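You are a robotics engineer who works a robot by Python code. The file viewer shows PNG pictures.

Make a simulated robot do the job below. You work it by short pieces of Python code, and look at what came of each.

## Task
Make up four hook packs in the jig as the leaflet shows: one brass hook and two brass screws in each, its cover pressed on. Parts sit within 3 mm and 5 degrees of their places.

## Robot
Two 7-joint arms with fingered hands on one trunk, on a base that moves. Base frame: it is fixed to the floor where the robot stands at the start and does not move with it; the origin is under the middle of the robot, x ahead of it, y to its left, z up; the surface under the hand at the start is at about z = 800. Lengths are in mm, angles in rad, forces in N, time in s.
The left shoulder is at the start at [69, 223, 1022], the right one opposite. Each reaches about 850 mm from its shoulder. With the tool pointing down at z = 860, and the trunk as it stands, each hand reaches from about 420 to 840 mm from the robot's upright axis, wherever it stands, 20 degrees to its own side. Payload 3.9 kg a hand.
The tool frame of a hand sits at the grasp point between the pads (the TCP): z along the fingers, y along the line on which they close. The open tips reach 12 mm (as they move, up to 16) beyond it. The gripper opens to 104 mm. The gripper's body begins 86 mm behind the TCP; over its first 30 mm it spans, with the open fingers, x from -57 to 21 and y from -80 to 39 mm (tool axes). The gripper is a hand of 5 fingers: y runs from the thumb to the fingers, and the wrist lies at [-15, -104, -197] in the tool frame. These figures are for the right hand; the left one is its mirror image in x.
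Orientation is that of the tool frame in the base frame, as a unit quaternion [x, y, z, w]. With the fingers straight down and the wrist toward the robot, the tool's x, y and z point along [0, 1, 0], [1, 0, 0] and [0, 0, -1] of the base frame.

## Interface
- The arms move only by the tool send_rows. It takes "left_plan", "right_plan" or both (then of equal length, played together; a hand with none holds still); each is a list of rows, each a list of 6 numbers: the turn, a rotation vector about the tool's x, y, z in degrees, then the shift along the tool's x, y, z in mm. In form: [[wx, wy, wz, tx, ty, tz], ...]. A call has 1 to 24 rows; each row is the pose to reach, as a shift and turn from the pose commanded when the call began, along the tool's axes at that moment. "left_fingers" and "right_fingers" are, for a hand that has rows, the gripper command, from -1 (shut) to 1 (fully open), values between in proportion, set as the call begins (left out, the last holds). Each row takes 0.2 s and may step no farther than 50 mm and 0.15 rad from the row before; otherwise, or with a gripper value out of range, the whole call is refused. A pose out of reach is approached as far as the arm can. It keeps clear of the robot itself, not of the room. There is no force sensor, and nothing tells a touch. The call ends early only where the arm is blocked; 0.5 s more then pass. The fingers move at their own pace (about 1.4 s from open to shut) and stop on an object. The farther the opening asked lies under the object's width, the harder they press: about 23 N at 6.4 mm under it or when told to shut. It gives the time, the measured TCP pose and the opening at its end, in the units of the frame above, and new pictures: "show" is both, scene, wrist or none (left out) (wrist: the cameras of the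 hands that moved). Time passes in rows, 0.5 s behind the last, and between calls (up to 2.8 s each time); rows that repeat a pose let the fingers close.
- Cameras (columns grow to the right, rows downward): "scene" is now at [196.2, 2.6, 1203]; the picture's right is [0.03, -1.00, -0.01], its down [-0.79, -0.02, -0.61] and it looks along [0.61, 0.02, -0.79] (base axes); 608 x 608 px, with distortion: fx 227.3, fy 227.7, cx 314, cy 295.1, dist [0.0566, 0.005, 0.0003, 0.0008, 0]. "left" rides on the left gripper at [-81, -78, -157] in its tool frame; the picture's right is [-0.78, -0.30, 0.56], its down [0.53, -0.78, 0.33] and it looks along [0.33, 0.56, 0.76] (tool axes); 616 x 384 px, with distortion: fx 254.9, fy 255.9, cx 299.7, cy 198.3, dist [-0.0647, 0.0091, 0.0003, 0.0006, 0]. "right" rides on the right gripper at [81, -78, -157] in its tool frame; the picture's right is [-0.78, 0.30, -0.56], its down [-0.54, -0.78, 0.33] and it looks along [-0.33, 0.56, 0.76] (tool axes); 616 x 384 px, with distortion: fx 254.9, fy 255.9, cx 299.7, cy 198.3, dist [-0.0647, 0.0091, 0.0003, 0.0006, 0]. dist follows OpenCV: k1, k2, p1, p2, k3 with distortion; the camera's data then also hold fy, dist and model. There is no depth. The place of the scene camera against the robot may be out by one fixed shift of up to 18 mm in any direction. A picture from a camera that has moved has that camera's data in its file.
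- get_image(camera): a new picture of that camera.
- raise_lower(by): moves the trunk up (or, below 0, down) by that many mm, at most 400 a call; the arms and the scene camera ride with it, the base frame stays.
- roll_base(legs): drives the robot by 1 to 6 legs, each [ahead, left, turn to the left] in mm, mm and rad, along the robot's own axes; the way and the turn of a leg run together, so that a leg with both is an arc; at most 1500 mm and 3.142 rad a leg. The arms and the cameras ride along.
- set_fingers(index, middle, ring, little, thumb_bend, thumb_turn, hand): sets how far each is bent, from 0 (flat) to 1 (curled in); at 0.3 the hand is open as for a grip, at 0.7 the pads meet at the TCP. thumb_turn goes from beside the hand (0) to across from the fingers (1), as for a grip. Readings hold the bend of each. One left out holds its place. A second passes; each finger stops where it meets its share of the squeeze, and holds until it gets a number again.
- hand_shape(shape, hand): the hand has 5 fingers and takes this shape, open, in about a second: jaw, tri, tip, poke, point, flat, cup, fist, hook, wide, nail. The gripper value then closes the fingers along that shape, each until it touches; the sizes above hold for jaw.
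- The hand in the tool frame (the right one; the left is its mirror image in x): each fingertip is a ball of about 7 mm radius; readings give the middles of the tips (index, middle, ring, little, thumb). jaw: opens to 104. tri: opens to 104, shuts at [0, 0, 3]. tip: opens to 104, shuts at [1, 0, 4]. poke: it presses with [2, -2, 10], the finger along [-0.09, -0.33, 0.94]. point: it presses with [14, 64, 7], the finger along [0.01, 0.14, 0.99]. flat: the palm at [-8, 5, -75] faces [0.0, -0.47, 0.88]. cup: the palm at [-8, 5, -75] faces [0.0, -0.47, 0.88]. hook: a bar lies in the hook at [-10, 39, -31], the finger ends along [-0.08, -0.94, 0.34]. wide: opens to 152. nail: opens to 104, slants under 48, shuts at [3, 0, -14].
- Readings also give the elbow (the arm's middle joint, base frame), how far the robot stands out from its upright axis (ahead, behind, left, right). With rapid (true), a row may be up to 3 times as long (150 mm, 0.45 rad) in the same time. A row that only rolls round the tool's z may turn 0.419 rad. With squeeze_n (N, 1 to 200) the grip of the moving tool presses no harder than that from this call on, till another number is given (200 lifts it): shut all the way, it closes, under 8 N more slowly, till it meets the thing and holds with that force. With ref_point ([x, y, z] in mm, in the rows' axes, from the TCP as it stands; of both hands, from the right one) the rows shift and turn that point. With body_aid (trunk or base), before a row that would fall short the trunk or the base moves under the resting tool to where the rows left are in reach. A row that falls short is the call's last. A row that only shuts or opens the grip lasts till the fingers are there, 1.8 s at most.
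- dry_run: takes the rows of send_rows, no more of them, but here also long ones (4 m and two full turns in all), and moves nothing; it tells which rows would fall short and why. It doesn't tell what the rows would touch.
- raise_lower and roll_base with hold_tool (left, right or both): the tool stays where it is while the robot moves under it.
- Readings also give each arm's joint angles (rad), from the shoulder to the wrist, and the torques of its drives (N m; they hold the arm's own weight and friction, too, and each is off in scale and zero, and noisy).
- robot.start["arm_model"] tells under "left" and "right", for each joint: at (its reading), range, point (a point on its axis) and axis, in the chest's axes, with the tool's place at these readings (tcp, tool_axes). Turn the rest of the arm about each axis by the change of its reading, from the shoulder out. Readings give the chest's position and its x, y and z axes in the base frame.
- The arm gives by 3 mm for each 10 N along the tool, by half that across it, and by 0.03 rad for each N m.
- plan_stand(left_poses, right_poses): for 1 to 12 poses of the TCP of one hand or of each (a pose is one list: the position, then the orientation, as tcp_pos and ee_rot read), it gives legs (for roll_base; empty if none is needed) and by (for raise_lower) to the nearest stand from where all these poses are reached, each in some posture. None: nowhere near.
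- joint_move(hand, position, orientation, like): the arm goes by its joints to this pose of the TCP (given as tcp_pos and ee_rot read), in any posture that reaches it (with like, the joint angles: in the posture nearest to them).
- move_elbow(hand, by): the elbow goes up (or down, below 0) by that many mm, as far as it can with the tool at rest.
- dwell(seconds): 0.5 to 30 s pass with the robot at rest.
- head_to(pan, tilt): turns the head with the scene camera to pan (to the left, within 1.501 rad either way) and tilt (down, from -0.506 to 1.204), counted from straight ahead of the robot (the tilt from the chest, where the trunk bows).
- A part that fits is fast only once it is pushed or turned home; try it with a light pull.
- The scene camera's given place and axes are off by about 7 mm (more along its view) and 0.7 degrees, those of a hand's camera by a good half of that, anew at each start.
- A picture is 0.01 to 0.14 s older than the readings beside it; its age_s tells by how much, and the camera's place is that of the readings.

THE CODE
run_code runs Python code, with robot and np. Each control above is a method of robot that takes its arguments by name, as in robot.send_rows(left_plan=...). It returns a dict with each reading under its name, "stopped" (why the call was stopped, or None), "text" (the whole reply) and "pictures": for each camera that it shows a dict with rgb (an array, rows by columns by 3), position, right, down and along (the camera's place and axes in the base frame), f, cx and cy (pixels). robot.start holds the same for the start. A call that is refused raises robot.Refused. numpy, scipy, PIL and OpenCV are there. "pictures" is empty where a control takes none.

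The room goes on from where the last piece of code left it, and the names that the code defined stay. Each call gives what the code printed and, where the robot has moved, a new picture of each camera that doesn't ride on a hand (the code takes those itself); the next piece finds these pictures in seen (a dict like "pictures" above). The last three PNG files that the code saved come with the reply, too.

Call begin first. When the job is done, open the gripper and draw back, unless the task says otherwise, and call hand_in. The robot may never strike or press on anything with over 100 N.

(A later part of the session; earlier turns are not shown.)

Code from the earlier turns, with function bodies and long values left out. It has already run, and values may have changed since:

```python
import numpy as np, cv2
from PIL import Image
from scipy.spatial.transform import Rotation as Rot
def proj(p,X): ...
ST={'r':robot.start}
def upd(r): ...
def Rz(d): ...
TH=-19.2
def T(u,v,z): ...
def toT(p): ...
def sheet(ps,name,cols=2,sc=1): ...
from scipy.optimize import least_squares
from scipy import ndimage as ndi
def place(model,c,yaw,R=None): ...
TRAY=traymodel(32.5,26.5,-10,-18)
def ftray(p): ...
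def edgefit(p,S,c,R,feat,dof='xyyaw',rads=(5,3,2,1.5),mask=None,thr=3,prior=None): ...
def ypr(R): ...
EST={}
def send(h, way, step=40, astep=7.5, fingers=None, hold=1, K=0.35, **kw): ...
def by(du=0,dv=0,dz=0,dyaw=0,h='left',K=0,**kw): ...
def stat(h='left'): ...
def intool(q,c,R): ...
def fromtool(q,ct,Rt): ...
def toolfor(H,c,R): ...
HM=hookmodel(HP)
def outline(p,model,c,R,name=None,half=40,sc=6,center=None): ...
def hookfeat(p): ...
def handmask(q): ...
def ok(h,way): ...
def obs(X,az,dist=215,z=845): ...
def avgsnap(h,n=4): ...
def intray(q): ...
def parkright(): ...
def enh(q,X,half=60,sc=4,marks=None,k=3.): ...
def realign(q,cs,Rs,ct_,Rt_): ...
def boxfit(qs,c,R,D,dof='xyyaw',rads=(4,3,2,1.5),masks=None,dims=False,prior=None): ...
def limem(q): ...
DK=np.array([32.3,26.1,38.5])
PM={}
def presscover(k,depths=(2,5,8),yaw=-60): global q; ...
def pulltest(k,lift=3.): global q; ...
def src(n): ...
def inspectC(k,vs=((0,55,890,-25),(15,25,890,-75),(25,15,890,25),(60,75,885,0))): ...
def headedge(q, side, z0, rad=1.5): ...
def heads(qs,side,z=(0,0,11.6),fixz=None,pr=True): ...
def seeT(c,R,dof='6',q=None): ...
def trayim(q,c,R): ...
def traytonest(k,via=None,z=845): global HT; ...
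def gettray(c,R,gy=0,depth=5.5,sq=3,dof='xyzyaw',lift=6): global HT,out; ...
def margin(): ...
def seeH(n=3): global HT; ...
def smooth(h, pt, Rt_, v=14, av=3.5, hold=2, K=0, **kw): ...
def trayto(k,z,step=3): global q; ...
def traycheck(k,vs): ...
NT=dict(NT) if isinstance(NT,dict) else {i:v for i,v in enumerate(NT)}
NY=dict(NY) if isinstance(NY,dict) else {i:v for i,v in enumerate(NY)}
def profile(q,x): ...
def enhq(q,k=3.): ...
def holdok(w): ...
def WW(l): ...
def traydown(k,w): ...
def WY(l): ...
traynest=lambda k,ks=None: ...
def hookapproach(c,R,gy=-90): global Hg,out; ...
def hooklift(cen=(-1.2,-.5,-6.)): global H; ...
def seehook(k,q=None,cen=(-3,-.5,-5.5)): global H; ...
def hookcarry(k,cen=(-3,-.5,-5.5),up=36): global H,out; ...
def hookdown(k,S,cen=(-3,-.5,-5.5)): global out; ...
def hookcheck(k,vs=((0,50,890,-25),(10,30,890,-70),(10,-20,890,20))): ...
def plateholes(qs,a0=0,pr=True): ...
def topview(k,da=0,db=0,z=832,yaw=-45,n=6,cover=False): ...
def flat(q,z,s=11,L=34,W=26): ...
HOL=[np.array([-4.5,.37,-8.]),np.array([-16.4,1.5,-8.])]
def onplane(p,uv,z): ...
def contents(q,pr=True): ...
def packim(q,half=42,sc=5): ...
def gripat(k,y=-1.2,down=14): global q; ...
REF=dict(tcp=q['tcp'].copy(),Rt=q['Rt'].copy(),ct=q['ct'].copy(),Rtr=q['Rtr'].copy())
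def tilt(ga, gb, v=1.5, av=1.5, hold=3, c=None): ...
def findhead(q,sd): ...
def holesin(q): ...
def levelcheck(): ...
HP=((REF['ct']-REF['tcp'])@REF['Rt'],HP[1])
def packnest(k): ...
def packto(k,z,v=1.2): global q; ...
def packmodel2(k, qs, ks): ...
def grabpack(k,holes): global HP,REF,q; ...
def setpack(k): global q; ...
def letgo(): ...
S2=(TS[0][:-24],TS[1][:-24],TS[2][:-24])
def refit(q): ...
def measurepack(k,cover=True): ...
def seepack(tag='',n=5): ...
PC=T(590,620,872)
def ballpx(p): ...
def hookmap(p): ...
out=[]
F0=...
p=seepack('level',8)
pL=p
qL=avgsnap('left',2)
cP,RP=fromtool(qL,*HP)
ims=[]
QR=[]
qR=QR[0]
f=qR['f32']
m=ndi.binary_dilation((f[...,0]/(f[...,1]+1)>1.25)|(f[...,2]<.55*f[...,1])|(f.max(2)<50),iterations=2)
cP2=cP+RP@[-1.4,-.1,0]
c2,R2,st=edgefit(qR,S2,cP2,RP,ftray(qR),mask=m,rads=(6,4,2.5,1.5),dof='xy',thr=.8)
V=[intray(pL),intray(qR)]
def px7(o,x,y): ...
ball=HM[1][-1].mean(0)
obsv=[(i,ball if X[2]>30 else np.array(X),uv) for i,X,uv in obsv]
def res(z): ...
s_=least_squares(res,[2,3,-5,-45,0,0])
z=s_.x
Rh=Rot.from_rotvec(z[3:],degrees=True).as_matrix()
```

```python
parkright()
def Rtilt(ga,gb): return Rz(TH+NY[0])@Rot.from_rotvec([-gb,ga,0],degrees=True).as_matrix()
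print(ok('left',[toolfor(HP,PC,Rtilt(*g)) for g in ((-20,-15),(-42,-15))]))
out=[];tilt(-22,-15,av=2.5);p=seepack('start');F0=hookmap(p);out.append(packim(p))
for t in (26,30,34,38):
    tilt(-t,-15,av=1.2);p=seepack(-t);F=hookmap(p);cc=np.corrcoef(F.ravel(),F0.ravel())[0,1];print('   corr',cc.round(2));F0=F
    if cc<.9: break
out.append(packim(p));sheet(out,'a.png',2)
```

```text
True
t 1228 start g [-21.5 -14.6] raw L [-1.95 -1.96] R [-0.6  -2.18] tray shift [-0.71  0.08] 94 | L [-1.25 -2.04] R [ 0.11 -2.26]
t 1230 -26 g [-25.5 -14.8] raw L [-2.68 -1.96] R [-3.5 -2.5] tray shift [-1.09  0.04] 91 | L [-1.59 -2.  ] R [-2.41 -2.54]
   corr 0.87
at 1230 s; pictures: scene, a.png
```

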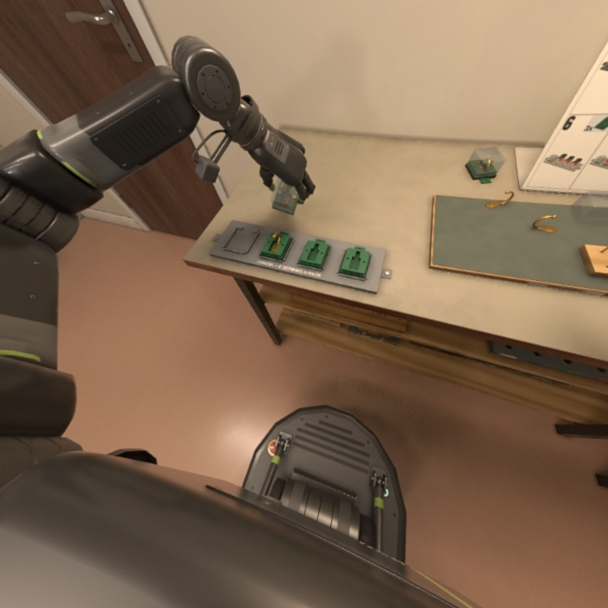

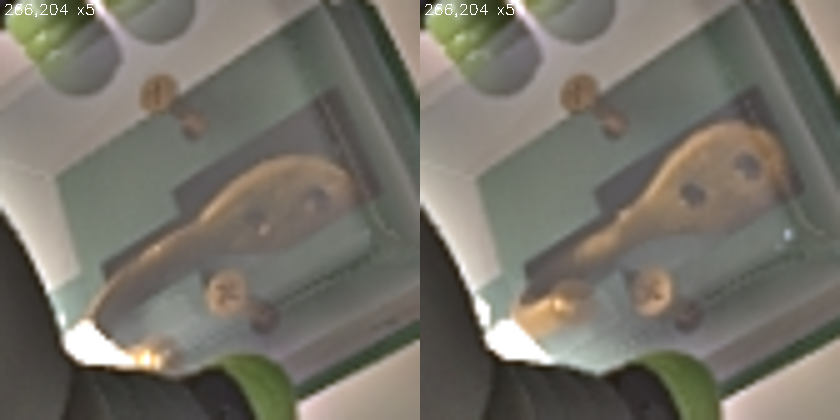

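```python
out=[];upd(robot.dwell(seconds=1.5));p=seepack('wait');F0=hookmap(p);out.append(packim(p));print(ballpx(p))
for g in ((-26,-19),(-30,-19),(-30,-23)):
    if ballpx(p)>12: break
    tilt(*g,av=1.2);p=seepack(g);F=hookmap(p);cc=np.corrcoef(F.ravel(),F0.ravel())[0,1];print('   corr',cc.round(2),ballpx(p));F0=F;out.append(packim(p))
    if cc<.9: break
sheet(out,'a.png',2)
```

```text
t 1232 wait g [-25.4 -14.8] raw L [-2.71 -1.98] R [-0.5 -2.5] tray shift [-1.1   0.04] 92 | L [-1.61 -2.02] R [ 0.6  -2.54]
0.0
t 1234 (-26, -19) g [-25.3 -18.6] raw L [-2.85 -1.91] R [ 4.31 -2.95] tray shift [-1.17  0.02] 92 | L [-1.68 -1.94] R [ 5.49 -2.98]
   corr 0.99 0.0
t 1235 (-30, -19) g [-29.2 -18.1] raw L [-2.81 -1.97] R [ 4.06 -2.92] tray shift [-1.22  0.02] 88 | L [-1.59 -1.99] R [ 5.28 -2.94]
   corr 0.99 0.0
t 1237 (-30, -23) g [-29.2 -22.1] raw L [-2.73 -2.09] R [ 4.02 -2.56] tray shift [-1.26  0.13] 95 | L [-1.47 -2.22] R [ 5.27 -2.69]
   corr 0.98 0.0
at 1237 s; pictures: scene, a.png
```

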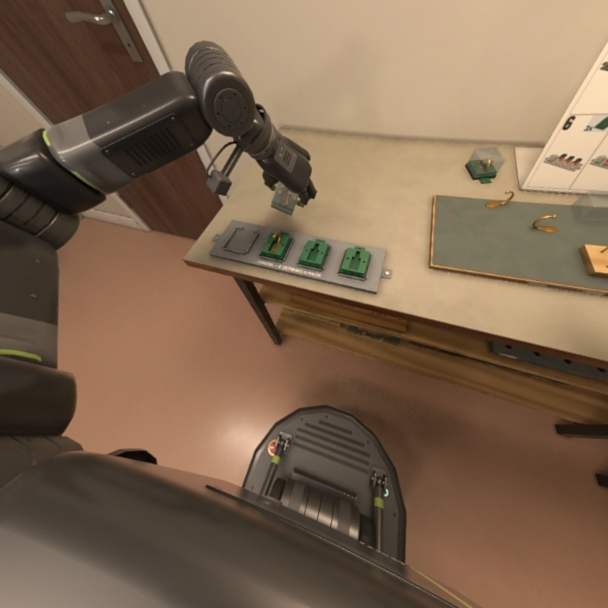

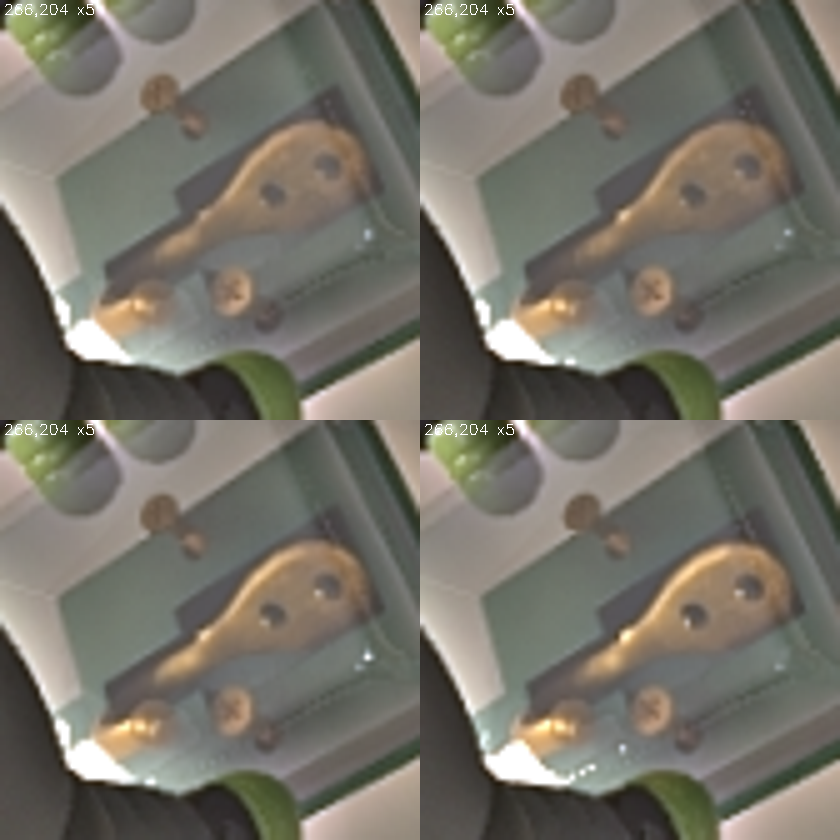

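```python
print(ok('left',[toolfor(HP,PC,Rtilt(*g)) for g in ((0,-12),(20,-12),(32,-12))]))
out=[];tilt(0,-13,av=2.5);p=seepack('0');F0=hookmap(p);out.append(packim(p));print(ballpx(p))
for g in ((14,-13),(19,-13),(23,-13),(26,-13)):
    if ballpx(p)>12: break
    tilt(*g,av=1.5);p=seepack(g);F=hookmap(p);cc=np.corrcoef(F.ravel(),F0.ravel())[0,1];print('   corr',cc.round(2),ballpx(p));F0=F;out.append(packim(p))
    if cc<.9: break
sheet(out[-4:],'a.png',2)
```

```text
DRY: left hand would fall short: row 2, 3 (row 2: the arm is stretched; short by 2.0 mm and 0.052 rad; no clear posture reaches the last pose from here; it does with the base 100.0 mm ahead and 0.0 to the left; with body_aid the robot looks for a place from which the rows are in reach)
False
t 1241 0 g [ -0.2 -13.3] raw L [-2.98 -1.86] R [ 1.5 -2. ] tray shift [-1.53  0.17] 92 | L [-1.45 -2.03] R [ 3.03 -2.17]
0.0
t 1245 (14, -13) g [ 13.8 -13.2] raw L [-2.2  -1.67] R [ 4.24 -2.55] tray shift [-0.79  0.43] 99 | L [-1.41 -2.1 ] R [ 5.03 -2.98]
   corr 0.93 0.0
t 1247 (19, -13) g [ 17.4 -13.2] raw L [ 2. -1.] R [3. 2.] tray shift [0. 0.] 0 | L [ 2. -1.] R [3. 2.]
   corr 0.02 16.065283
at 1247 s; pictures: scene, a.png
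```

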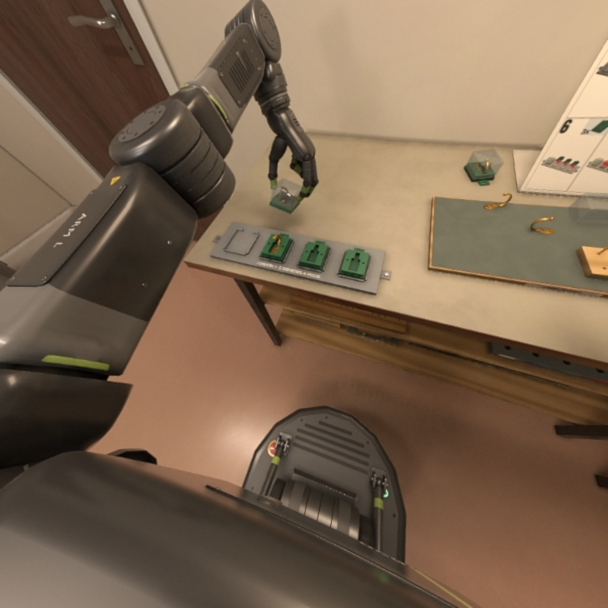

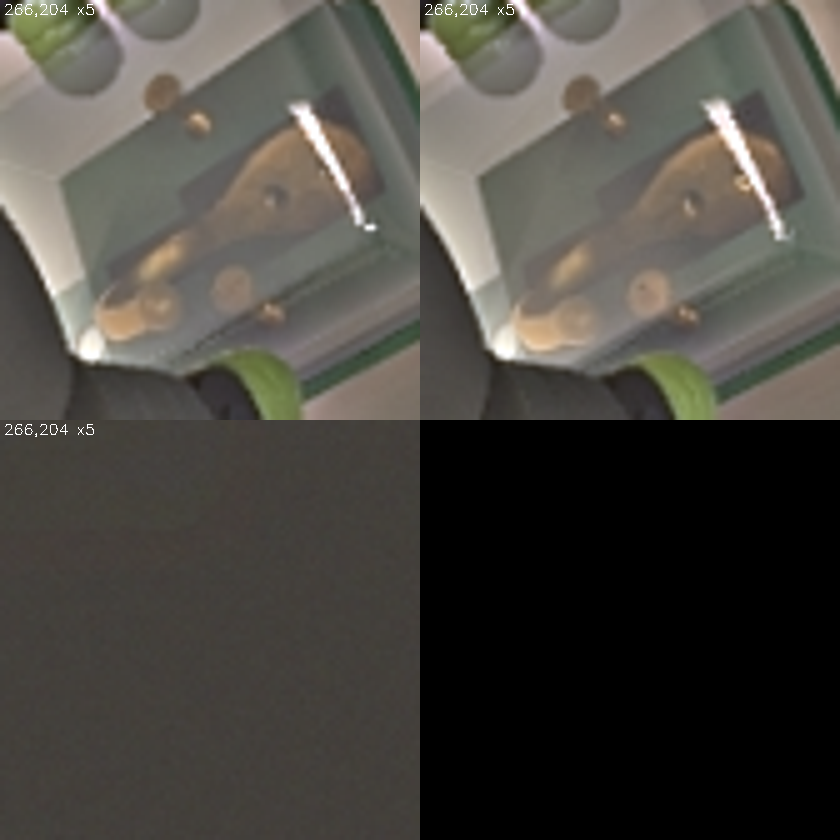

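```python
tilt(0,-15,av=2.5);p=seepack('0');out=[packim(p)]
for pc in ((500,620,885),(470,560,890),(520,560,885)):
    print(pc,ok('left',[toolfor(HP,T(*pc),Rtilt(*g)) for g in ((0,-20),(20,-27),(40,-27))]))
PC=T(480,600,890);tilt(0,-27,av=2);p=seepack('near');out.append(packim(p));sheet(out,'a.png',2);print(ST['r']['left_joint angles'])
```

```text
t 1250 0 g [ -1.4 -15.3] raw L [-0.42 -1.72] R [ 0.91 -1.82] tray shift [-0.98  0.33] 97 | L [ 0.56 -2.05] R [ 1.89 -2.15]
(500, 620, 885) True
(470, 560, 890) True
DRY: left hand would fall short: row 3 (row 3: joint 6 at its end (1 is at the shoulder); short by 2.0 mm and 0.087 rad; no clear posture reaches the last pose from here; it does with the base 100.0 mm ahead and 0.0 to the left; it does with the tool turned by [-0.244, -0.419, -0.227] rad about the base axes; with body_aid the robot looks for a place from which the rows are in reach)
(520, 560, 885) False
t 1255 near g [ -1.1 -27.1] raw L [-0.54 -1.73] R [ 2. -2.] tray shift [-1.11  0.41] 97 | L [ 0.58 -2.14] R [ 3.11 -2.41]
[1.815, 0.757, -1.37, 1.682, 1.73, -1.655, -0.637]
at 1255 s; pictures: scene, a.png
```

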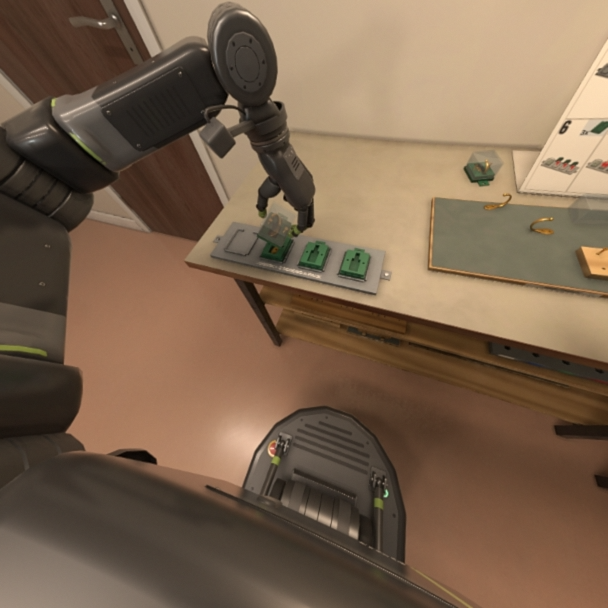

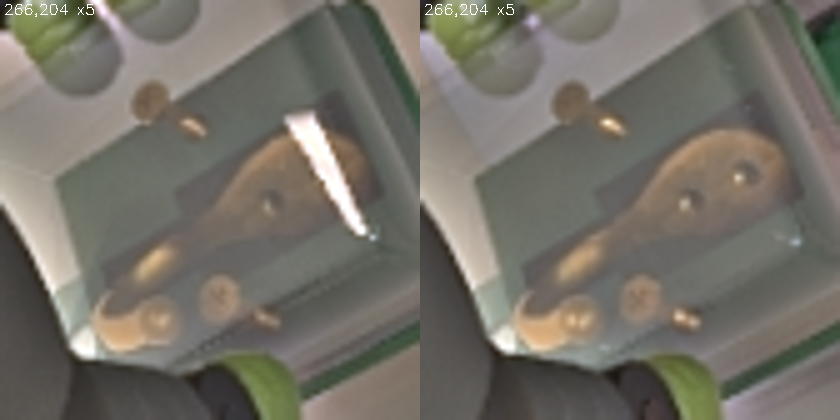

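```python
out=[];F0=hookmap(p)
for g in ((12,-27),(20,-27),(26,-27),(31,-27),(36,-27)):
    if not ok('left',[toolfor(HP,PC,Rtilt(*g))]): break
    tilt(*g,av=1.5);p=seepack(g);F=hookmap(p);cc=np.corrcoef(F.ravel(),F0.ravel())[0,1];print('   corr',cc.round(2),ballpx(p));F0=F;out.append(packim(p))
    if cc<.88: break
sheet(out[-4:],'a.png',2)
```

```text
t 1258 (12, -27) g [ 10.1 -27. ] raw L [-0.42 -1.68] R [-2. -1.] tray shift [-1.    0.26] 100 | L [ 0.58 -1.94] R [-1.   -1.26]
   corr 0.78 0.0
at 1258 s; pictures: scene, a.png
```

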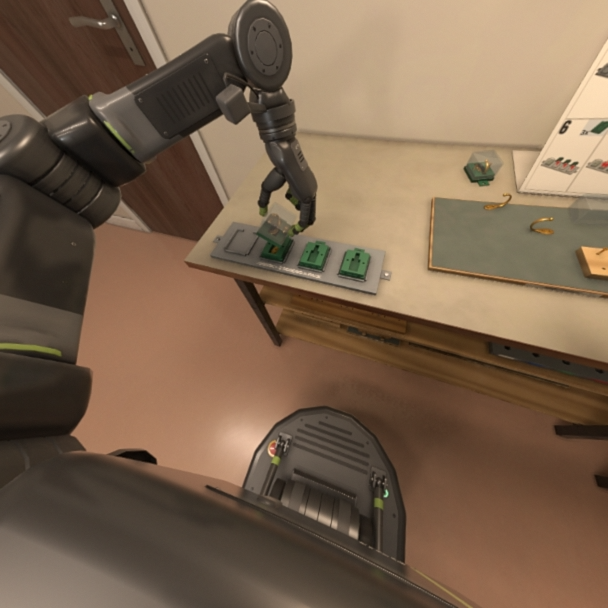

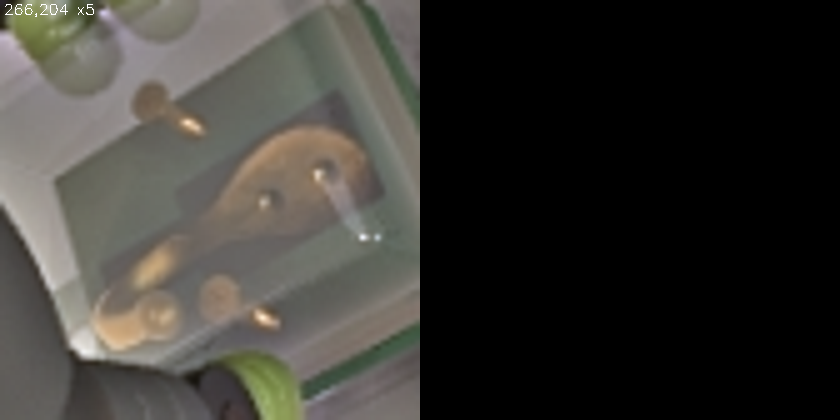

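```python
def brassat(p,x,y,r=2):
    f=p['f32']+8;F=np.log(f[...,0]/f[...,1]);u,v=int(266+x/5),int(204+y/5);return F[v-r:v+r+1,u-r:u+r+1].mean()-np.median(F[225:245,285:305])
out=[];b0=brassat(p,158,318);print(b0)
for g in ((20,-27),(26,-27),(31,-27),(36,-27)):
    if not ok('left',[toolfor(HP,PC,Rtilt(*g))]): break
    tilt(*g,av=1.5);p=seepack(g);b=brassat(p,158,318);print('   ',b);out.append(packim(p))
    if b<.4*b0: break
sheet(out[-4:],'a.png',2)
```

```text
0.1638537
t 1261 (20, -27) g [ 17.8 -26.6] raw L [-0.38 -1.67] R [ 0.53 -1.96] tray shift [-0.94  0.29] 98 | L [ 0.56 -1.96] R [ 1.46 -2.25]
    0.16694446
t 1263 (26, -27) g [ 23.6 -26.2] raw L [-0.39 -1.72] R [-0.58 -1.92] tray shift [-0.88  0.29] 96 | L [ 0.5  -2.01] R [ 0.3 -2.2]
    0.17136014
t 1264 (31, -27) g [ 28.6 -25.6] raw L [-0.25 -1.77] R [-0.8  -1.82] tray shift [-0.82  0.29] 98 | L [ 0.57 -2.06] R [ 0.02 -2.11]
    0.057045743
at 1264 s; pictures: scene, a.png
```

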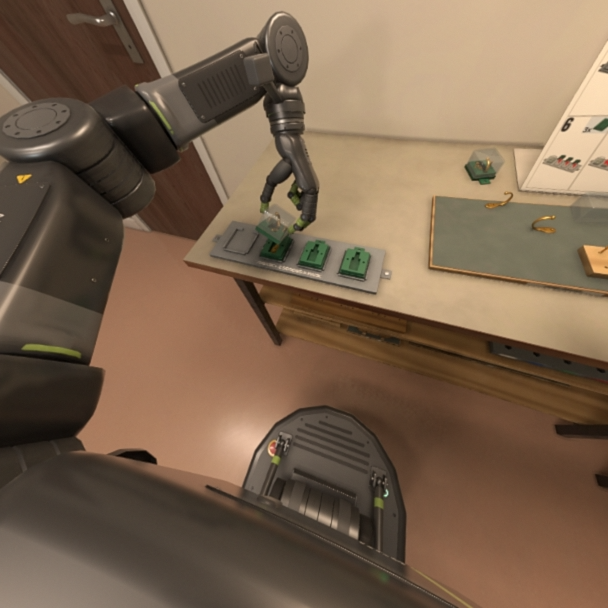

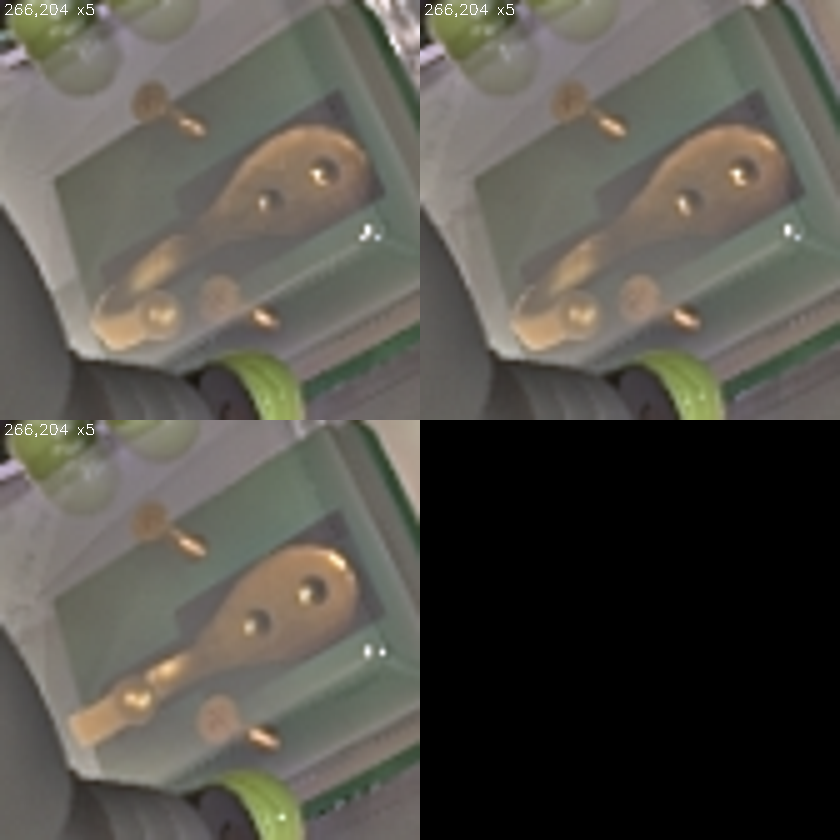

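```python
out=[];b0=brassat(p,135,278);print(b0)
for g in ((35,-27),(0,-25),(-20,-24),(-26,-24),(-30,-24),(-34,-24)):
    if not ok('left',[toolfor(HP,PC,Rtilt(*g))]): continue
    tilt(*g,av=2.5 if g[0] in (0,-20) else 1.5);p=seepack(g);b=brassat(p,135,278);b2=brassat(p,132,192,3);print('   ',b,b2);out.append(packim(p))
    if b2>.1: break
sheet(out[-6:],'a.png',3)
```

```text
0.18572709
t 1266 (35, -27) g [ 32.2 -25.4] raw L [-0.19 -1.81] R [ 0.12 -1.66] tray shift [-0.82  0.3 ] 99 | L [ 0.64 -2.11] R [ 0.94 -1.96]
    0.20357066 -0.016399251
t 1271 (0, -25) g [ -1.1 -25.2] raw L [-0.45 -1.79] R [ 2. -2.] tray shift [-1.09  0.34] 98 | L [ 0.65 -2.13] R [ 3.09 -2.34]
    0.05561123 0.083458655
t 1274 (-20, -24) g [-20.7 -23.6] raw L [-2.75 -1.92] R [ 4.64 -2.62] tray shift [-1.13  0.42] 95 | L [-1.62 -2.34] R [ 5.77 -3.05]
    0.061013408 0.15239353
at 1274 s; pictures: scene, a.png
```

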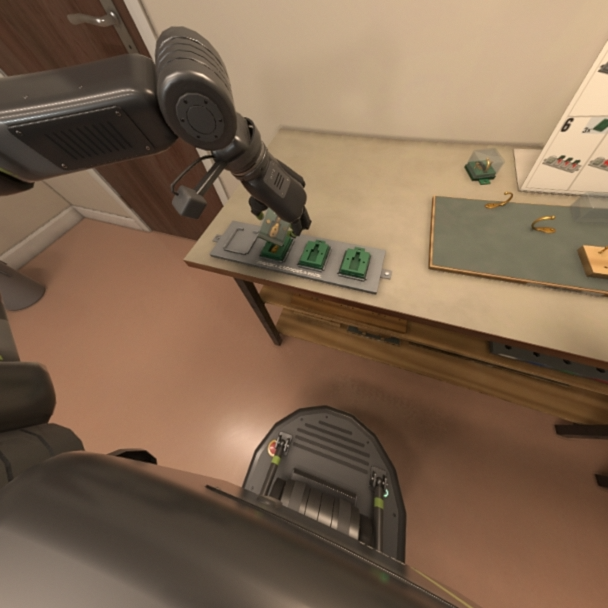

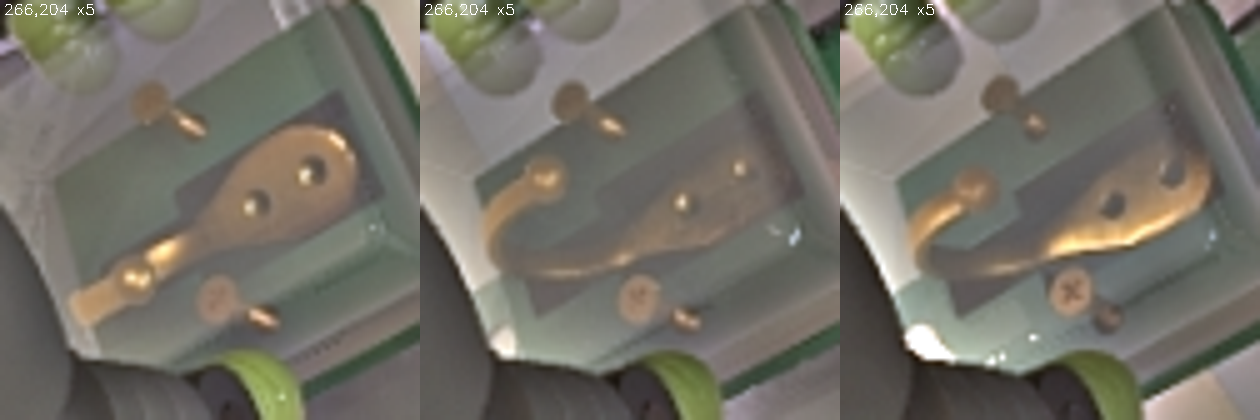

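```python
PC=T(*NT[0],875)
def flip(g0,g1,hold=2):
    pt,Rt_=toolfor(HP,PC,Rtilt(*g1));p0,R0_=EST['left']
    row=[float(a) for a in np.r_[Rot.from_matrix(R0_.T@Rt_).as_rotvec(degrees=True),R0_.T@(pt-p0)]]
    upd(robot.send_rows(left_plan=[row]*(1+hold),rapid=True));EST['left']=(pt,Rt_)
tilt(0,-10,av=2.5,c=T(480,600,890));tilt(-5,-5,av=2);p=seepack('far');out=[packim(p)]
for i in range(3):
    tilt(-1,-1,av=2,hold=0);flip((-1,-1),(13,13));p=seepack('kick',3)
    tilt(-5,-5,av=2.5);p=seepack('far',3)
out.append(packim(p));sheet(out,'a.png',2);stat()
```

```text
t 1283 far g [-6.4 -5.2] raw L [-2.76 -1.7 ] R [-2.48 -1.93] tray shift [-1.14  0.32] 89 | L [-1.63 -2.03] R [-1.34 -2.25]
t 1285 kick g [11.8 12.9] raw L [-0.29  0.72] R [0.11 1.21] tray shift [-1.09  0.34] 102 | L [0.8  0.38] R [1.2  0.87]
t 1289 far g [-6.1 -5.2] raw L [-2.57 -1.27] R [-2.06 -1.3 ] tray shift [-1.16  0.41] 87 | L [-1.4  -1.68] R [-0.9  -1.71]
t 1291 kick g [11.3 12.9] raw L [-0.37  0.81] R [0.14 1.24] tray shift [-1.13  0.39] 104 | L [0.77 0.42] R [1.28 0.85]
t 1295 far g [-6.1 -4.7] raw L [-2.8 -1.1] R [-2.03 -1.16] tray shift [-1.2   0.47] 87 | L [-1.61 -1.57] R [-0.83 -1.63]
t 1298 kick g [11.3 12.8] raw L [-0.4   0.91] R [0.   1.46] tray shift [-1.17  0.43] 103 | L [0.77 0.48] R [1.17 1.03]
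t 1302 far g [-6.  -5.1] raw L [-2.92 -1.  ] R [-2.01 -1.07] tray shift [-1.26  0.52] 86 | L [-1.66 -1.52] R [-0.75 -1.6 ]
cmd [480.15 705.76 892.55] err [-2.33  1.1  -3.25] [ 0.2  -1.14 -0.39] w 49.6 tips [[-8.7, 30.9, 3.6], [8.8, 31.2, 3.9], [0.1, -33.8, 3.7]]
at 1302 s; pictures: scene, a.png
```

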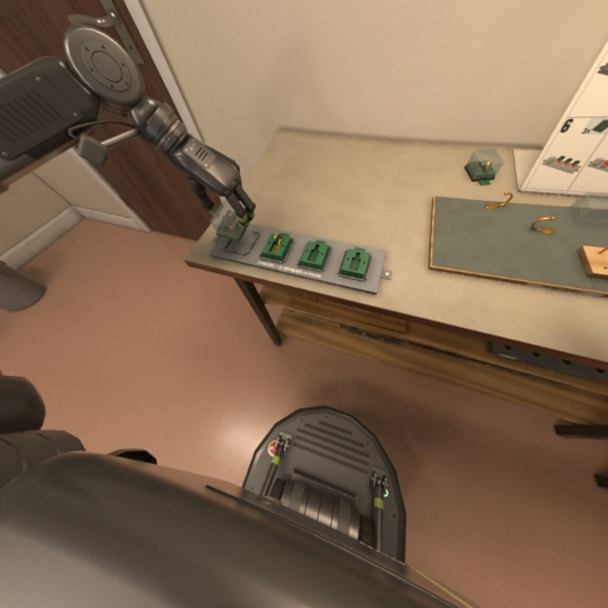

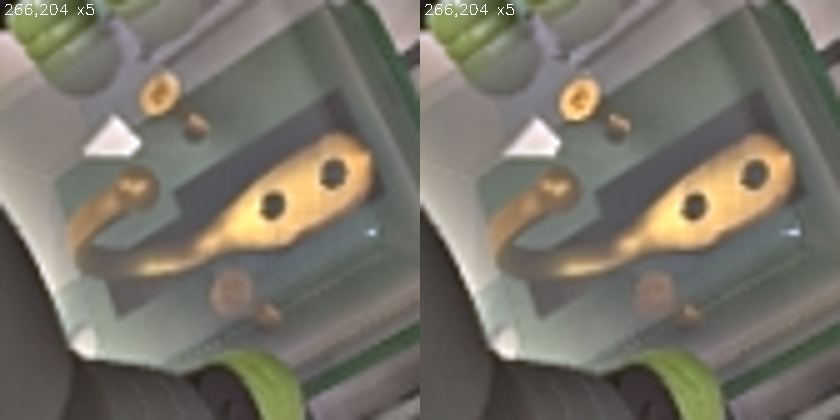

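```python
for i in range(2): by(hold=1,K=.6)
for i in range(4):
    tilt(-1,-1,av=2,hold=0);flip((-1,-1),(17,8));p=seepack('kick',3)
    tilt(-5,-5,av=2.5);by(hold=0,K=.3);p=seepack('far',3)
Image.fromarray(packim(p,42,7)).save('a.png');stat()
```

```text
t 1305 kick g [16.5  7.8] raw L [-0.37  1.  ] R [ 0.35 -0.34] tray shift [-1.1   0.47] 102 | L [0.73 0.53] R [ 1.45 -0.81]
t 1310 far g [-5.3 -5. ] raw L [-2.88 -0.79] R [-1.87 -0.95] tray shift [-1.27  0.64] 88 | L [-1.61 -1.44] R [-0.6  -1.59]
t 1312 kick g [16.8  7.9] raw L [-0.31  1.17] R [0.37 1.63] tray shift [-1.06  0.64] 101 | L [0.76 0.53] R [1.43 0.99]
t 1316 far g [-5.3 -5. ] raw L [-2.8  -0.74] R [ 0.45 -0.91] tray shift [-1.23  0.72] 87 | L [-1.58 -1.46] R [ 1.68 -1.62]
t 1319 kick g [16.8  7.7] raw L [-0.11  1.17] R [ 0.48 -0.42] tray shift [-1.14  0.69] 110 | L [1.03 0.48] R [ 1.63 -1.11]
t 1323 far g [-5.3 -4.9] raw L [-2.39 -0.86] R [ 0.46 -0.87] tray shift [-1.28  0.78] 92 | L [-1.11 -1.65] R [ 1.74 -1.66]
t 1326 kick g [16.8  7.7] raw L [0.13 0.23] R [ 0.51 -0.52] tray shift [-1.15  0.74] 111 | L [ 1.28 -0.51] R [ 1.66 -1.26]
t 1330 far g [-5.3 -4.9] raw L [-0.19 -0.83] R [ 0.5  -0.83] tray shift [-1.28  0.84] 88 | L [ 1.1  -1.67] R [ 1.79 -1.67]
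cmd [480.18 705.36 892.  ] err [ 0.1  -1.34 -1.85] [-0.09 -0.29  0.34] w 49.5 tips [[-8.7, 30.9, 3.6], [8.8, 31.2, 3.9], [0.1, -33.8, 3.7]]
at 1330 s; pictures: scene, a.png
```

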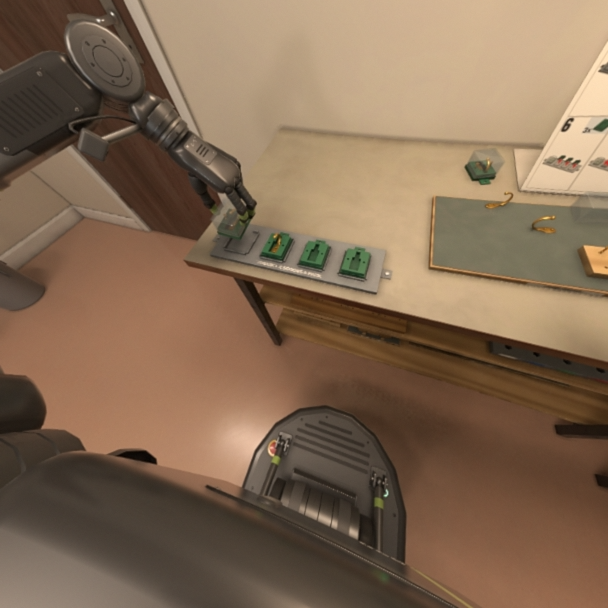

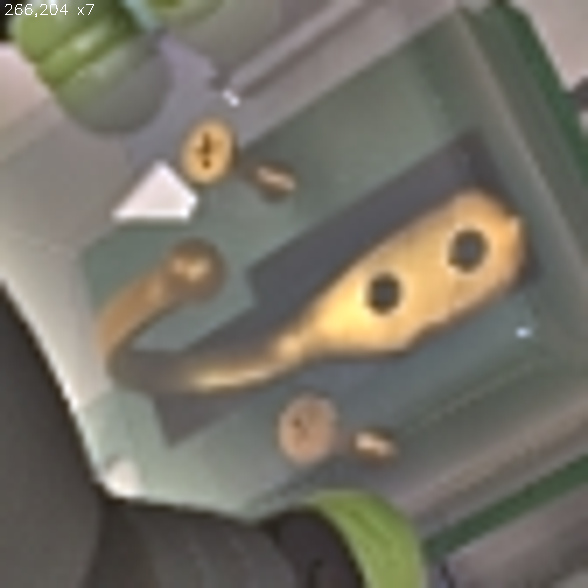

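```python
for i in range(2):
    tilt(-1,-1,av=2,hold=0);flip((-1,-1),(-1,17));p=seepack('kick',3)
    if i==0: tilt(-1,-6,av=2.5);by(hold=0,K=.3);p=seepack('far',3)
tilt(0,0,av=2);p=seepack('level')
# refresh the pack's pose in the hand (it has crept in the grip)
q=avgsnap('left',6);c,R=fromtool(q,*HP);m=ndi.binary_dilation((hookfeat(q)>.5)|handmask(q),iterations=1)
c1,R1,st=edgefit(q,S2,c,R,ftray(q),mask=m,rads=(2.5,1.5,1.5),dof='xyzyaw',thr=.8);print(toT(c1-c),ypr(R1)-ypr(R),st)
c2,R2,st=edgefit(q,S2,c1,R1,ftray(q),mask=m,rads=(1.5,1.5),dof='6',thr=.8);print(toT(c2-c),ypr(R2)-ypr(R),st)
ck,Rk,_,st=boxfit([q],c1+[0,0,-10],R1,DK,dof='6',rads=(3,2,1.5),masks=[limem(q)|handmask(q)],prior=[.1,.1,.1,.05,.05,.05]);print('cover',toT(ck+Rk@[0,0,10]-c),ypr(Rk)-ypr(R),st)
Image.fromarray(enh(q,c,75,5,place([TRAY[0],TRAY[1],TRAY[5]],c1,0,R1),1.3)).save('a.png')
```

```text
t 1332 kick g [-1.4 17. ] raw L [-2.21  1.15] R [0.25 1.55] tray shift [-1.44  0.74] 101 | L [-0.78  0.41] R [1.69 0.81]
t 1336 far g [-1.3 -6.1] raw L [-2.39 -0.66] R [ 0.39 -0.78] tray shift [-1.56  0.84] 88 | L [-0.83 -1.5 ] R [ 1.96 -1.62]
t 1338 kick g [-1.  16.7] raw L [-2.1   1.49] R [0.22 2.  ] tray shift [-1.58  0.77] 102 | L [-0.53  0.72] R [1.8  1.23]
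t 1341 level g [ 0.1 -0.2] raw L [-2.5   1.31] R [0.35 1.93] tray shift [-1.69  0.92] 107 | L [-0.81  0.39] R [2.04 1.01]
[-1.75  0.99  0.09] [0.08 0.   0.  ] (102, 102, 0.05)
[-0.56 -0.28 -2.81] [ 0.66 -1.76 -3.81] (108, 108, 0.04)
cover [-3.25  0.98  1.59] [-0.24  3.14 -2.08] (66, 61)
at 1341 s; pictures: scene, a.png
```

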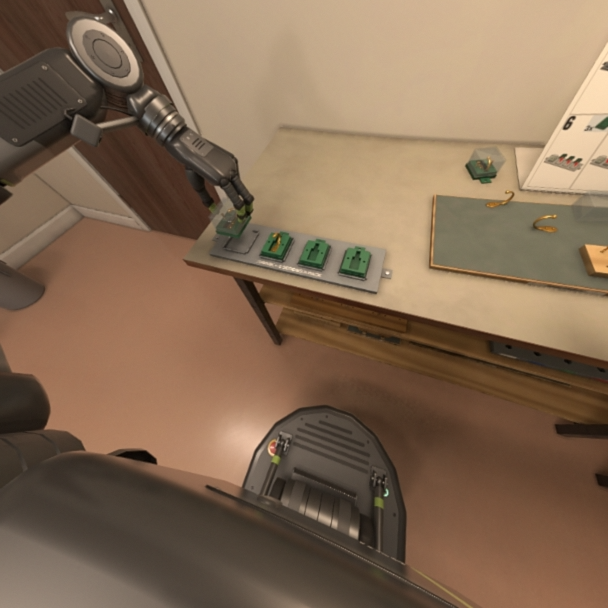

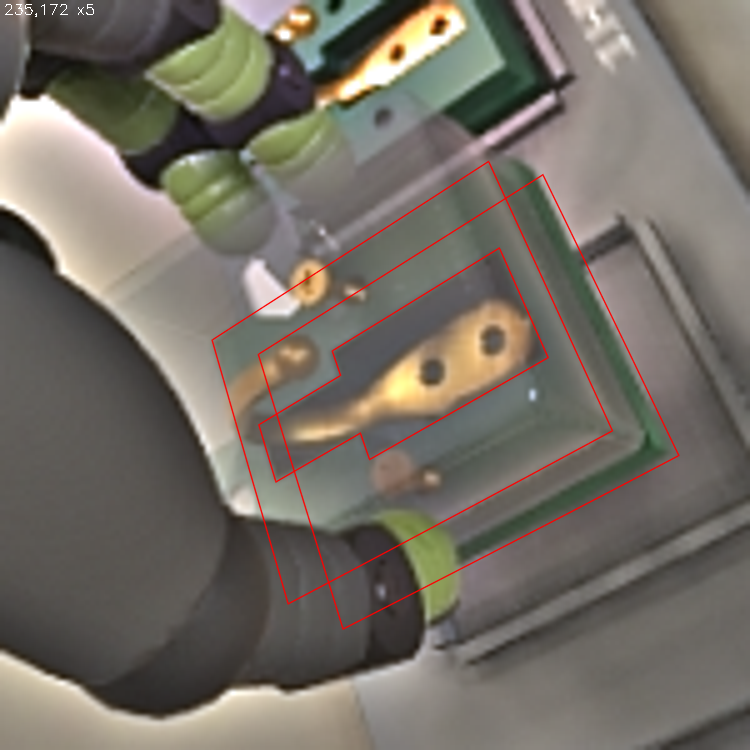

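```python
HP=intool(q,c1,R1)
p=setpack(0)
e=toT(q['c']-q['cn']);Image.fromarray(enh(q,q['c'],90,4,None,1.3)).save('b.png');assert e[2]<12.5
letgo();qs=measurepack(0)
```

```text
nest [479.19 709.19 814.68] -0.69 (233, 229, 0.06) | tray-nest [-1.36  0.94 59.49] [-0.32  0.07  0.17]
nest [480.84 710.29 814.74] -0.68 (151, 145, 0.05) | tray-nest [-0.13  0.23 20.66] [0.21 0.1  0.11]
nest [480.46 708.38 814.07] -0.74 (153, 149, 0.06) | tray-nest [ 0.82 -0.42 17.44] [-0.27 -0.01 -0.39]
nest [480.27 707.43 815.39] -0.76 (140, 138, 0.05) | tray-nest [-0.46  0.24 15.1 ] [ 0.2  -0.24  0.26]
t 1349 low g [-0.2 -0.3] raw L [-2.39  1.49] R [0.43 1.92] tray shift [-1.74  0.88] 102 | L [-0.65  0.61] R [2.17 1.04]
nest [481.41 709.05 814.85] -0.7 (120, 117, 0.04) | tray-nest [ 0.06 -0.13 11.18] [ 0.21 -0.27  0.33]
t 1353 down g [-0.3 -0.3] raw L [-0.05 -0.42] R [0.56 1.55] tray shift [-1.71  0.77] 115 | L [ 1.65 -1.18] R [2.27 0.79]
t 1356 open g [-0.2 -0.3] raw L [ 0.81 -0.82] R [1.48 0.84] tray shift [-1.09  0.36] 120 | L [ 1.89 -1.19] R [2.56 0.48]
tray [482.28 708.5  826.63] -0.61 (378, 362, 0.09)
tray [482.02 708.88 825.27] -0.63 (277, 268, 0.09)
tray [482.55 708.68 825.97] -0.61 (322, 310, 0.1)
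screw 1 [[1.57, -1.02], [1.5, -1.02], [2.0, -2.0]] off 1.87
screw -1 [[1.94, 1.14], [1.95, 1.09], [2.08, 1.15]] off 2.26
hook holes [-4.5  -0.48] [-16.05   0.02] yaw -2.5
hook holes [-5.01 -0.55] [-12.9   1.9] yaw -17.2
hook holes [-4.22 -0.73] [-15.97  -0.1 ] yaw -3.1
at 1363 s; pictures: scene, b.png, a.png
```

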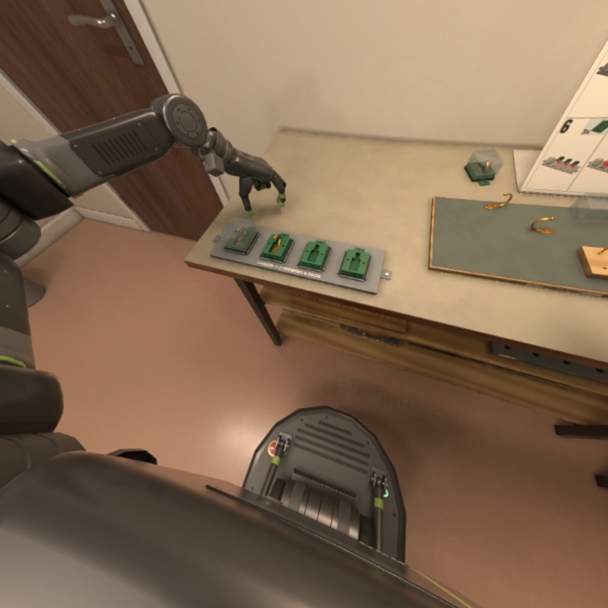

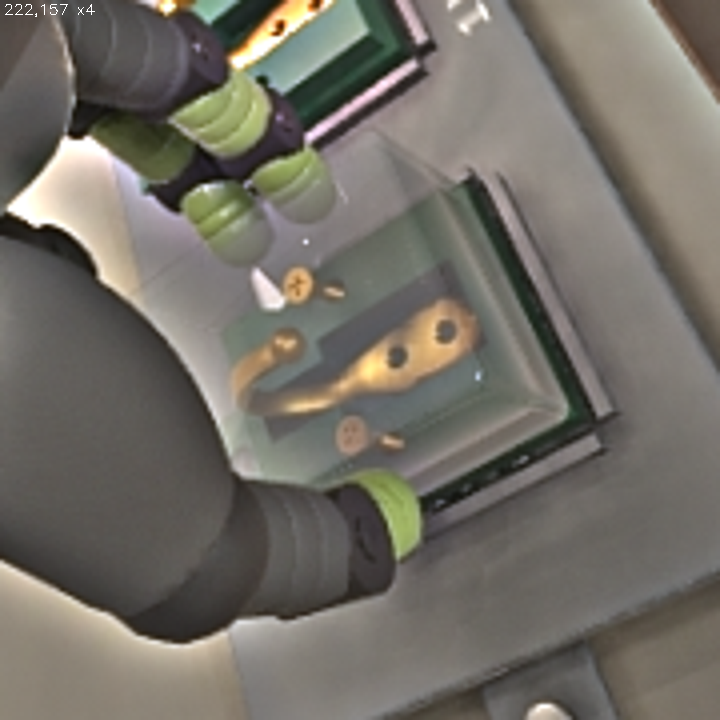

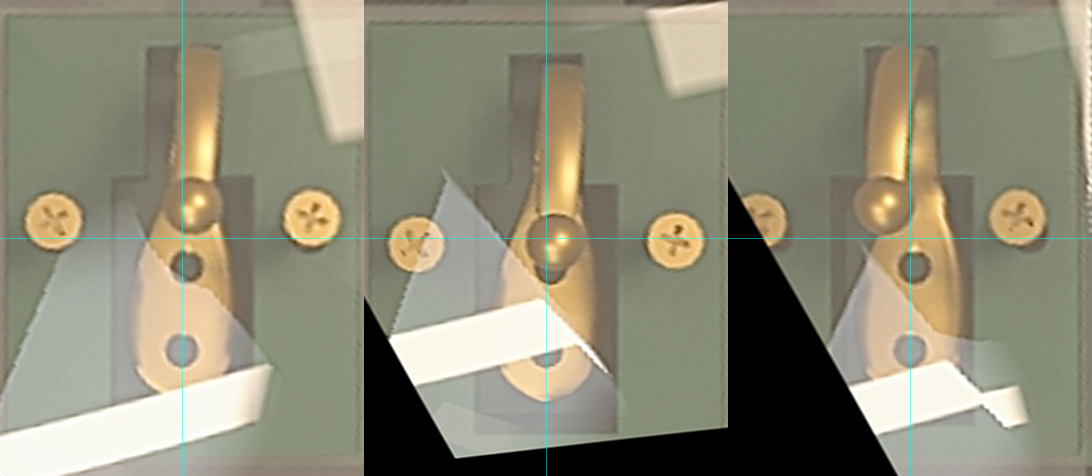

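```python
PM[0],r_=packmodel2(0,qs,[0,1]);NT[0]=(481.8,708.5);NY[0]=-.62
_sp=seepack;CAL={'L':np.zeros(2),'R':np.zeros(2)}
def seepack(tag='',n=5):
    q=avgsnap('left',n);g=(np.array([0,0,-1.])@q['Rt'])@HP[1];p=realign(q,q['tcp'],q['Rt'],REF['tcp'],REF['Rt']);p['ct'],p['Rtr']=REF['ct'],REF['Rtr'];p['hm']=handmask(p)
    m=ndi.binary_dilation((hookfeat(p)>.5)|p['hm'],iterations=1)
    ct,Rtr,st=edgefit(p,S2,REF['ct'],REF['Rtr'],ftray(p),mask=m,rads=(2.5,1.5,1.5),dof='xy',thr=.8);sh=((ct-REF['ct'])@REF['Rtr'])[:2];p['ct']=ct
    L,R_=findhead(p,1),findhead(p,-1)
    if tag=='before' and 'true' in CAL: CAL['L'],CAL['R']=CAL['true'][0]-L,CAL['true'][1]-R_;print('cal',CAL['L'],CAL['R'])
    p['L'],p['R']=L+CAL['L'],R_+CAL['R']
    print('t %.0f'%ST['r']['t'],tag,'g',np.degrees(np.arcsin(g[:2])).round(1),'shift',sh.round(2),st[1],'| L',p['L'].round(2),'R',p['R'].round(2));return p
CAL['true']=(np.array([1.55,-1.02]),np.array([1.95,1.12]))
p=grabpack(0,HOL);PC=T(*NT[0],862);tilt(0,0);p=seepack('level')
for i in range(3):
    tilt(1,0,av=2,hold=0);flip((1,0),(-16,0));p=seepack('kick',3)
    tilt(7,0,av=2);by(hold=0,K=.3);p=seepack('far',4)
    if p['L'][0]>0 and p['R'][0]>0 and p['L'][0]+p['R'][0]<2.75: break
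Image.fromarray(packim(p,42,7)).save('a.png')
```

```text
[ -0.38   0.6  -11.    -0.43] (228, 225, 0.11) (134, 131, 0.17)
    [ -0.23   0.51 -11.    -0.29] (149, 147, 0.12) (120, 119, 0.13)
    [ -0.37   0.48 -11.    -0.18] (221, 215, 0.13) (121, 119, 0.14)
tray [481.26 708.63 825.98] -0.4 (379, 373, 0.07) | cover-tray [ 1.26  0.44 38.02] [ 0.1  -0.1  -0.11]
tray [480.91 707.41 826.12] -0.35 (352, 350, 0.06) | cover-tray [ 0.05 -0.82 20.96] [-0.38 -0.01 -0.19]
tray [480.67 709.51 826.19] -0.44 (299, 294, 0.06) | cover-tray [-1.02 -0.21 -0.25] [ 0.15 -0.08 -0.1 ]
tray [481.09 708.71 826.16] -0.42 (285, 282, 0.06) | cover-tray [-0.08 -0.07 -9.24] [ 0.16 -0.03 -0.05]
tray [481.48 709.54 825.8 ] -0.46 (290, 286, 0.06) | cover-tray [  0.93  -0.19 -10.45] [-0.38  0.04 -0.07]
tray in tool [-1.05 -0.9  17.8 ]
cal [-0.17  0.4 ] [-0.35  0.29]
t 1369 before g [-0.  0.] shift [-0.32  0.23] 122 | L [ 1.55 -1.02] R [1.95 1.12]
t 1371 gripped g [-0. -0.] shift [-0.03  0.82] 107 | L [ 1.62 -0.96] R [1.72 1.  ]
t 1374 up g [ 0. -0.] shift [-0.24  0.73] 101 | L [ 1.87 -0.86] R [1.95 1.18]
t 1376 level g [-0.  0.] shift [-0.2   0.72] 99 | L [ 1.78 -0.85] R [1.95 1.17]
t 1378 kick g [-15.8  -0.2] shift [-0.12  0.31] 86 | L [-2.15 -1.54] R [-0.52  1.19]
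t 1382 far g [ 7.  -0.2] shift [0.27 0.45] 97 | L [ 1.29 -0.99] R [ 1.25 -0.03]
at 1382 s; pictures: scene, a.png
```

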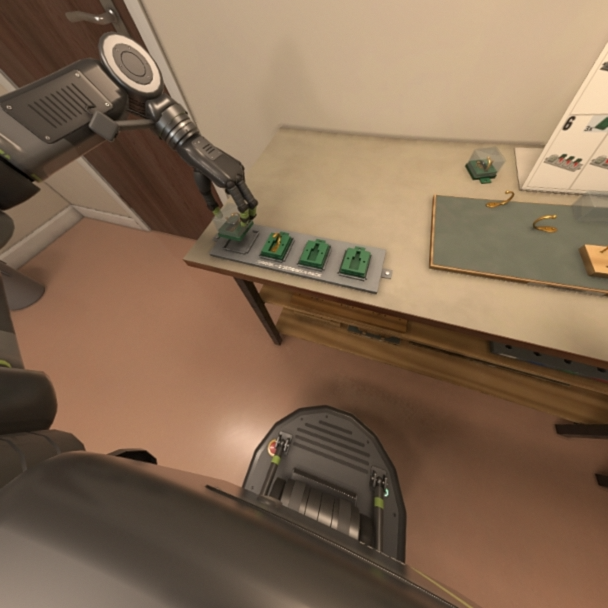

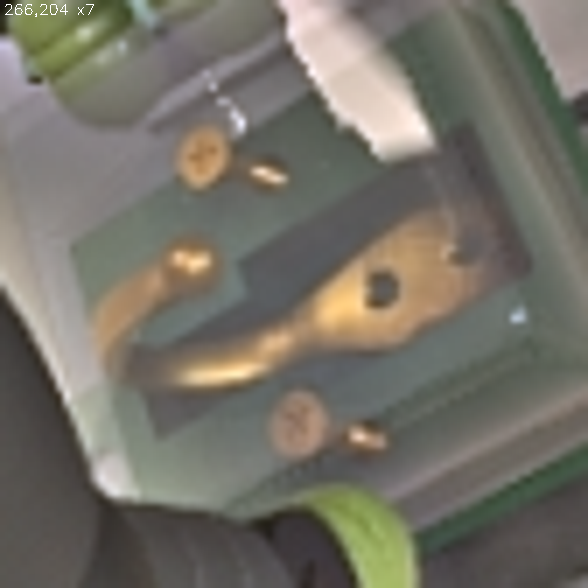

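```python
def refreshHP():
    global HP
    q=avgsnap('left',6);c,R=fromtool(q,*HP);m=ndi.binary_dilation((hookfeat(q)>.5)|handmask(q),iterations=1)
    c1,R1,st=edgefit(q,S2,c,R,ftray(q),mask=m,rads=(2.5,1.5,1.5),dof='xyyaw',thr=.8);print('in-hand',toT(c1-c),ypr(R1)-ypr(R),st);HP=intool(q,c1,R1)
tilt(0,0,av=1.5);p=seepack('level');refreshHP()
p=setpack(0);e=toT(q['c']-q['cn']);assert e[2]<12.5
letgo();qs=measurepack(0)
```

```text
t 1384 level g [0.3 0. ] shift [0.03 0.35] 103 | L [ 1.58 -0.95] R [ 1.47 -0.01]
in-hand [0.11 0.32 0.  ] [-0.98 -0.    0.  ] (101, 101, 0.09)
nest [482.18 709.35 815.69] -0.7 (212, 209, 0.06) | tray-nest [ 0.89 -0.36 45.76] [-1.01  0.28 -0.03]
nest [480.41 709.48 815.46] -0.66 (163, 159, 0.05) | tray-nest [-0.04 -0.57 22.45] [0.01 0.02 0.21]
nest [480.78 709.6  815.41] -0.73 (154, 149, 0.07) | tray-nest [ 0.83  0.26 17.2 ] [ 0.05 -0.06  0.22]
nest [479.61 710.37 815.13] -0.7 (127, 121, 0.06) | tray-nest [-0.49 -0.27 14.27] [ 0.02 -0.08 -0.29]
t 1391 low g [-0.1  0.3] shift [-0.2   0.73] 103 | L [ 1.57 -1.07] R [ 1.82 -1.25]
nest [480.36 709.12 814.09] -0.72 (105, 102, 0.05) | tray-nest [-0.23  0.08 10.67] [-0.02 -0.08 -0.33]
t 1395 down g [-0.1  0.3] shift [0.33 0.38] 99 | L [ 1.69 -1.05] R [ 1.49 -1.42]
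t 1397 open g [-0.1  0.4] shift [0.73 0.18] 120 | L [ 1.98 -1.16] R [ 1.92 -1.83]
tray [482.97 709.12 826.35] -0.39 (437, 411, 0.1)
tray [481.59 707.83 826.58] -0.39 (305, 283, 0.13)
tray [482.18 707.14 826.48] -0.4 (365, 329, 0.12)
screw 1 [[1.47, -1.07], [1.44, -1.15], [2.0, -2.0]] off 1.87
screw -1 [[1.72, -1.3], [1.74, -1.29], [1.88, -1.24]] off 2.17
hook holes [-5.18 -0.17] [-16.66   0.17] yaw -1.7
hook holes [-5.69 -0.44] [-17.18  -0.11] yaw -1.7
hook holes [-4.92 -0.63] [-16.42  -0.  ] yaw -3.1
at 1404 s; pictures: scene, a.png
```

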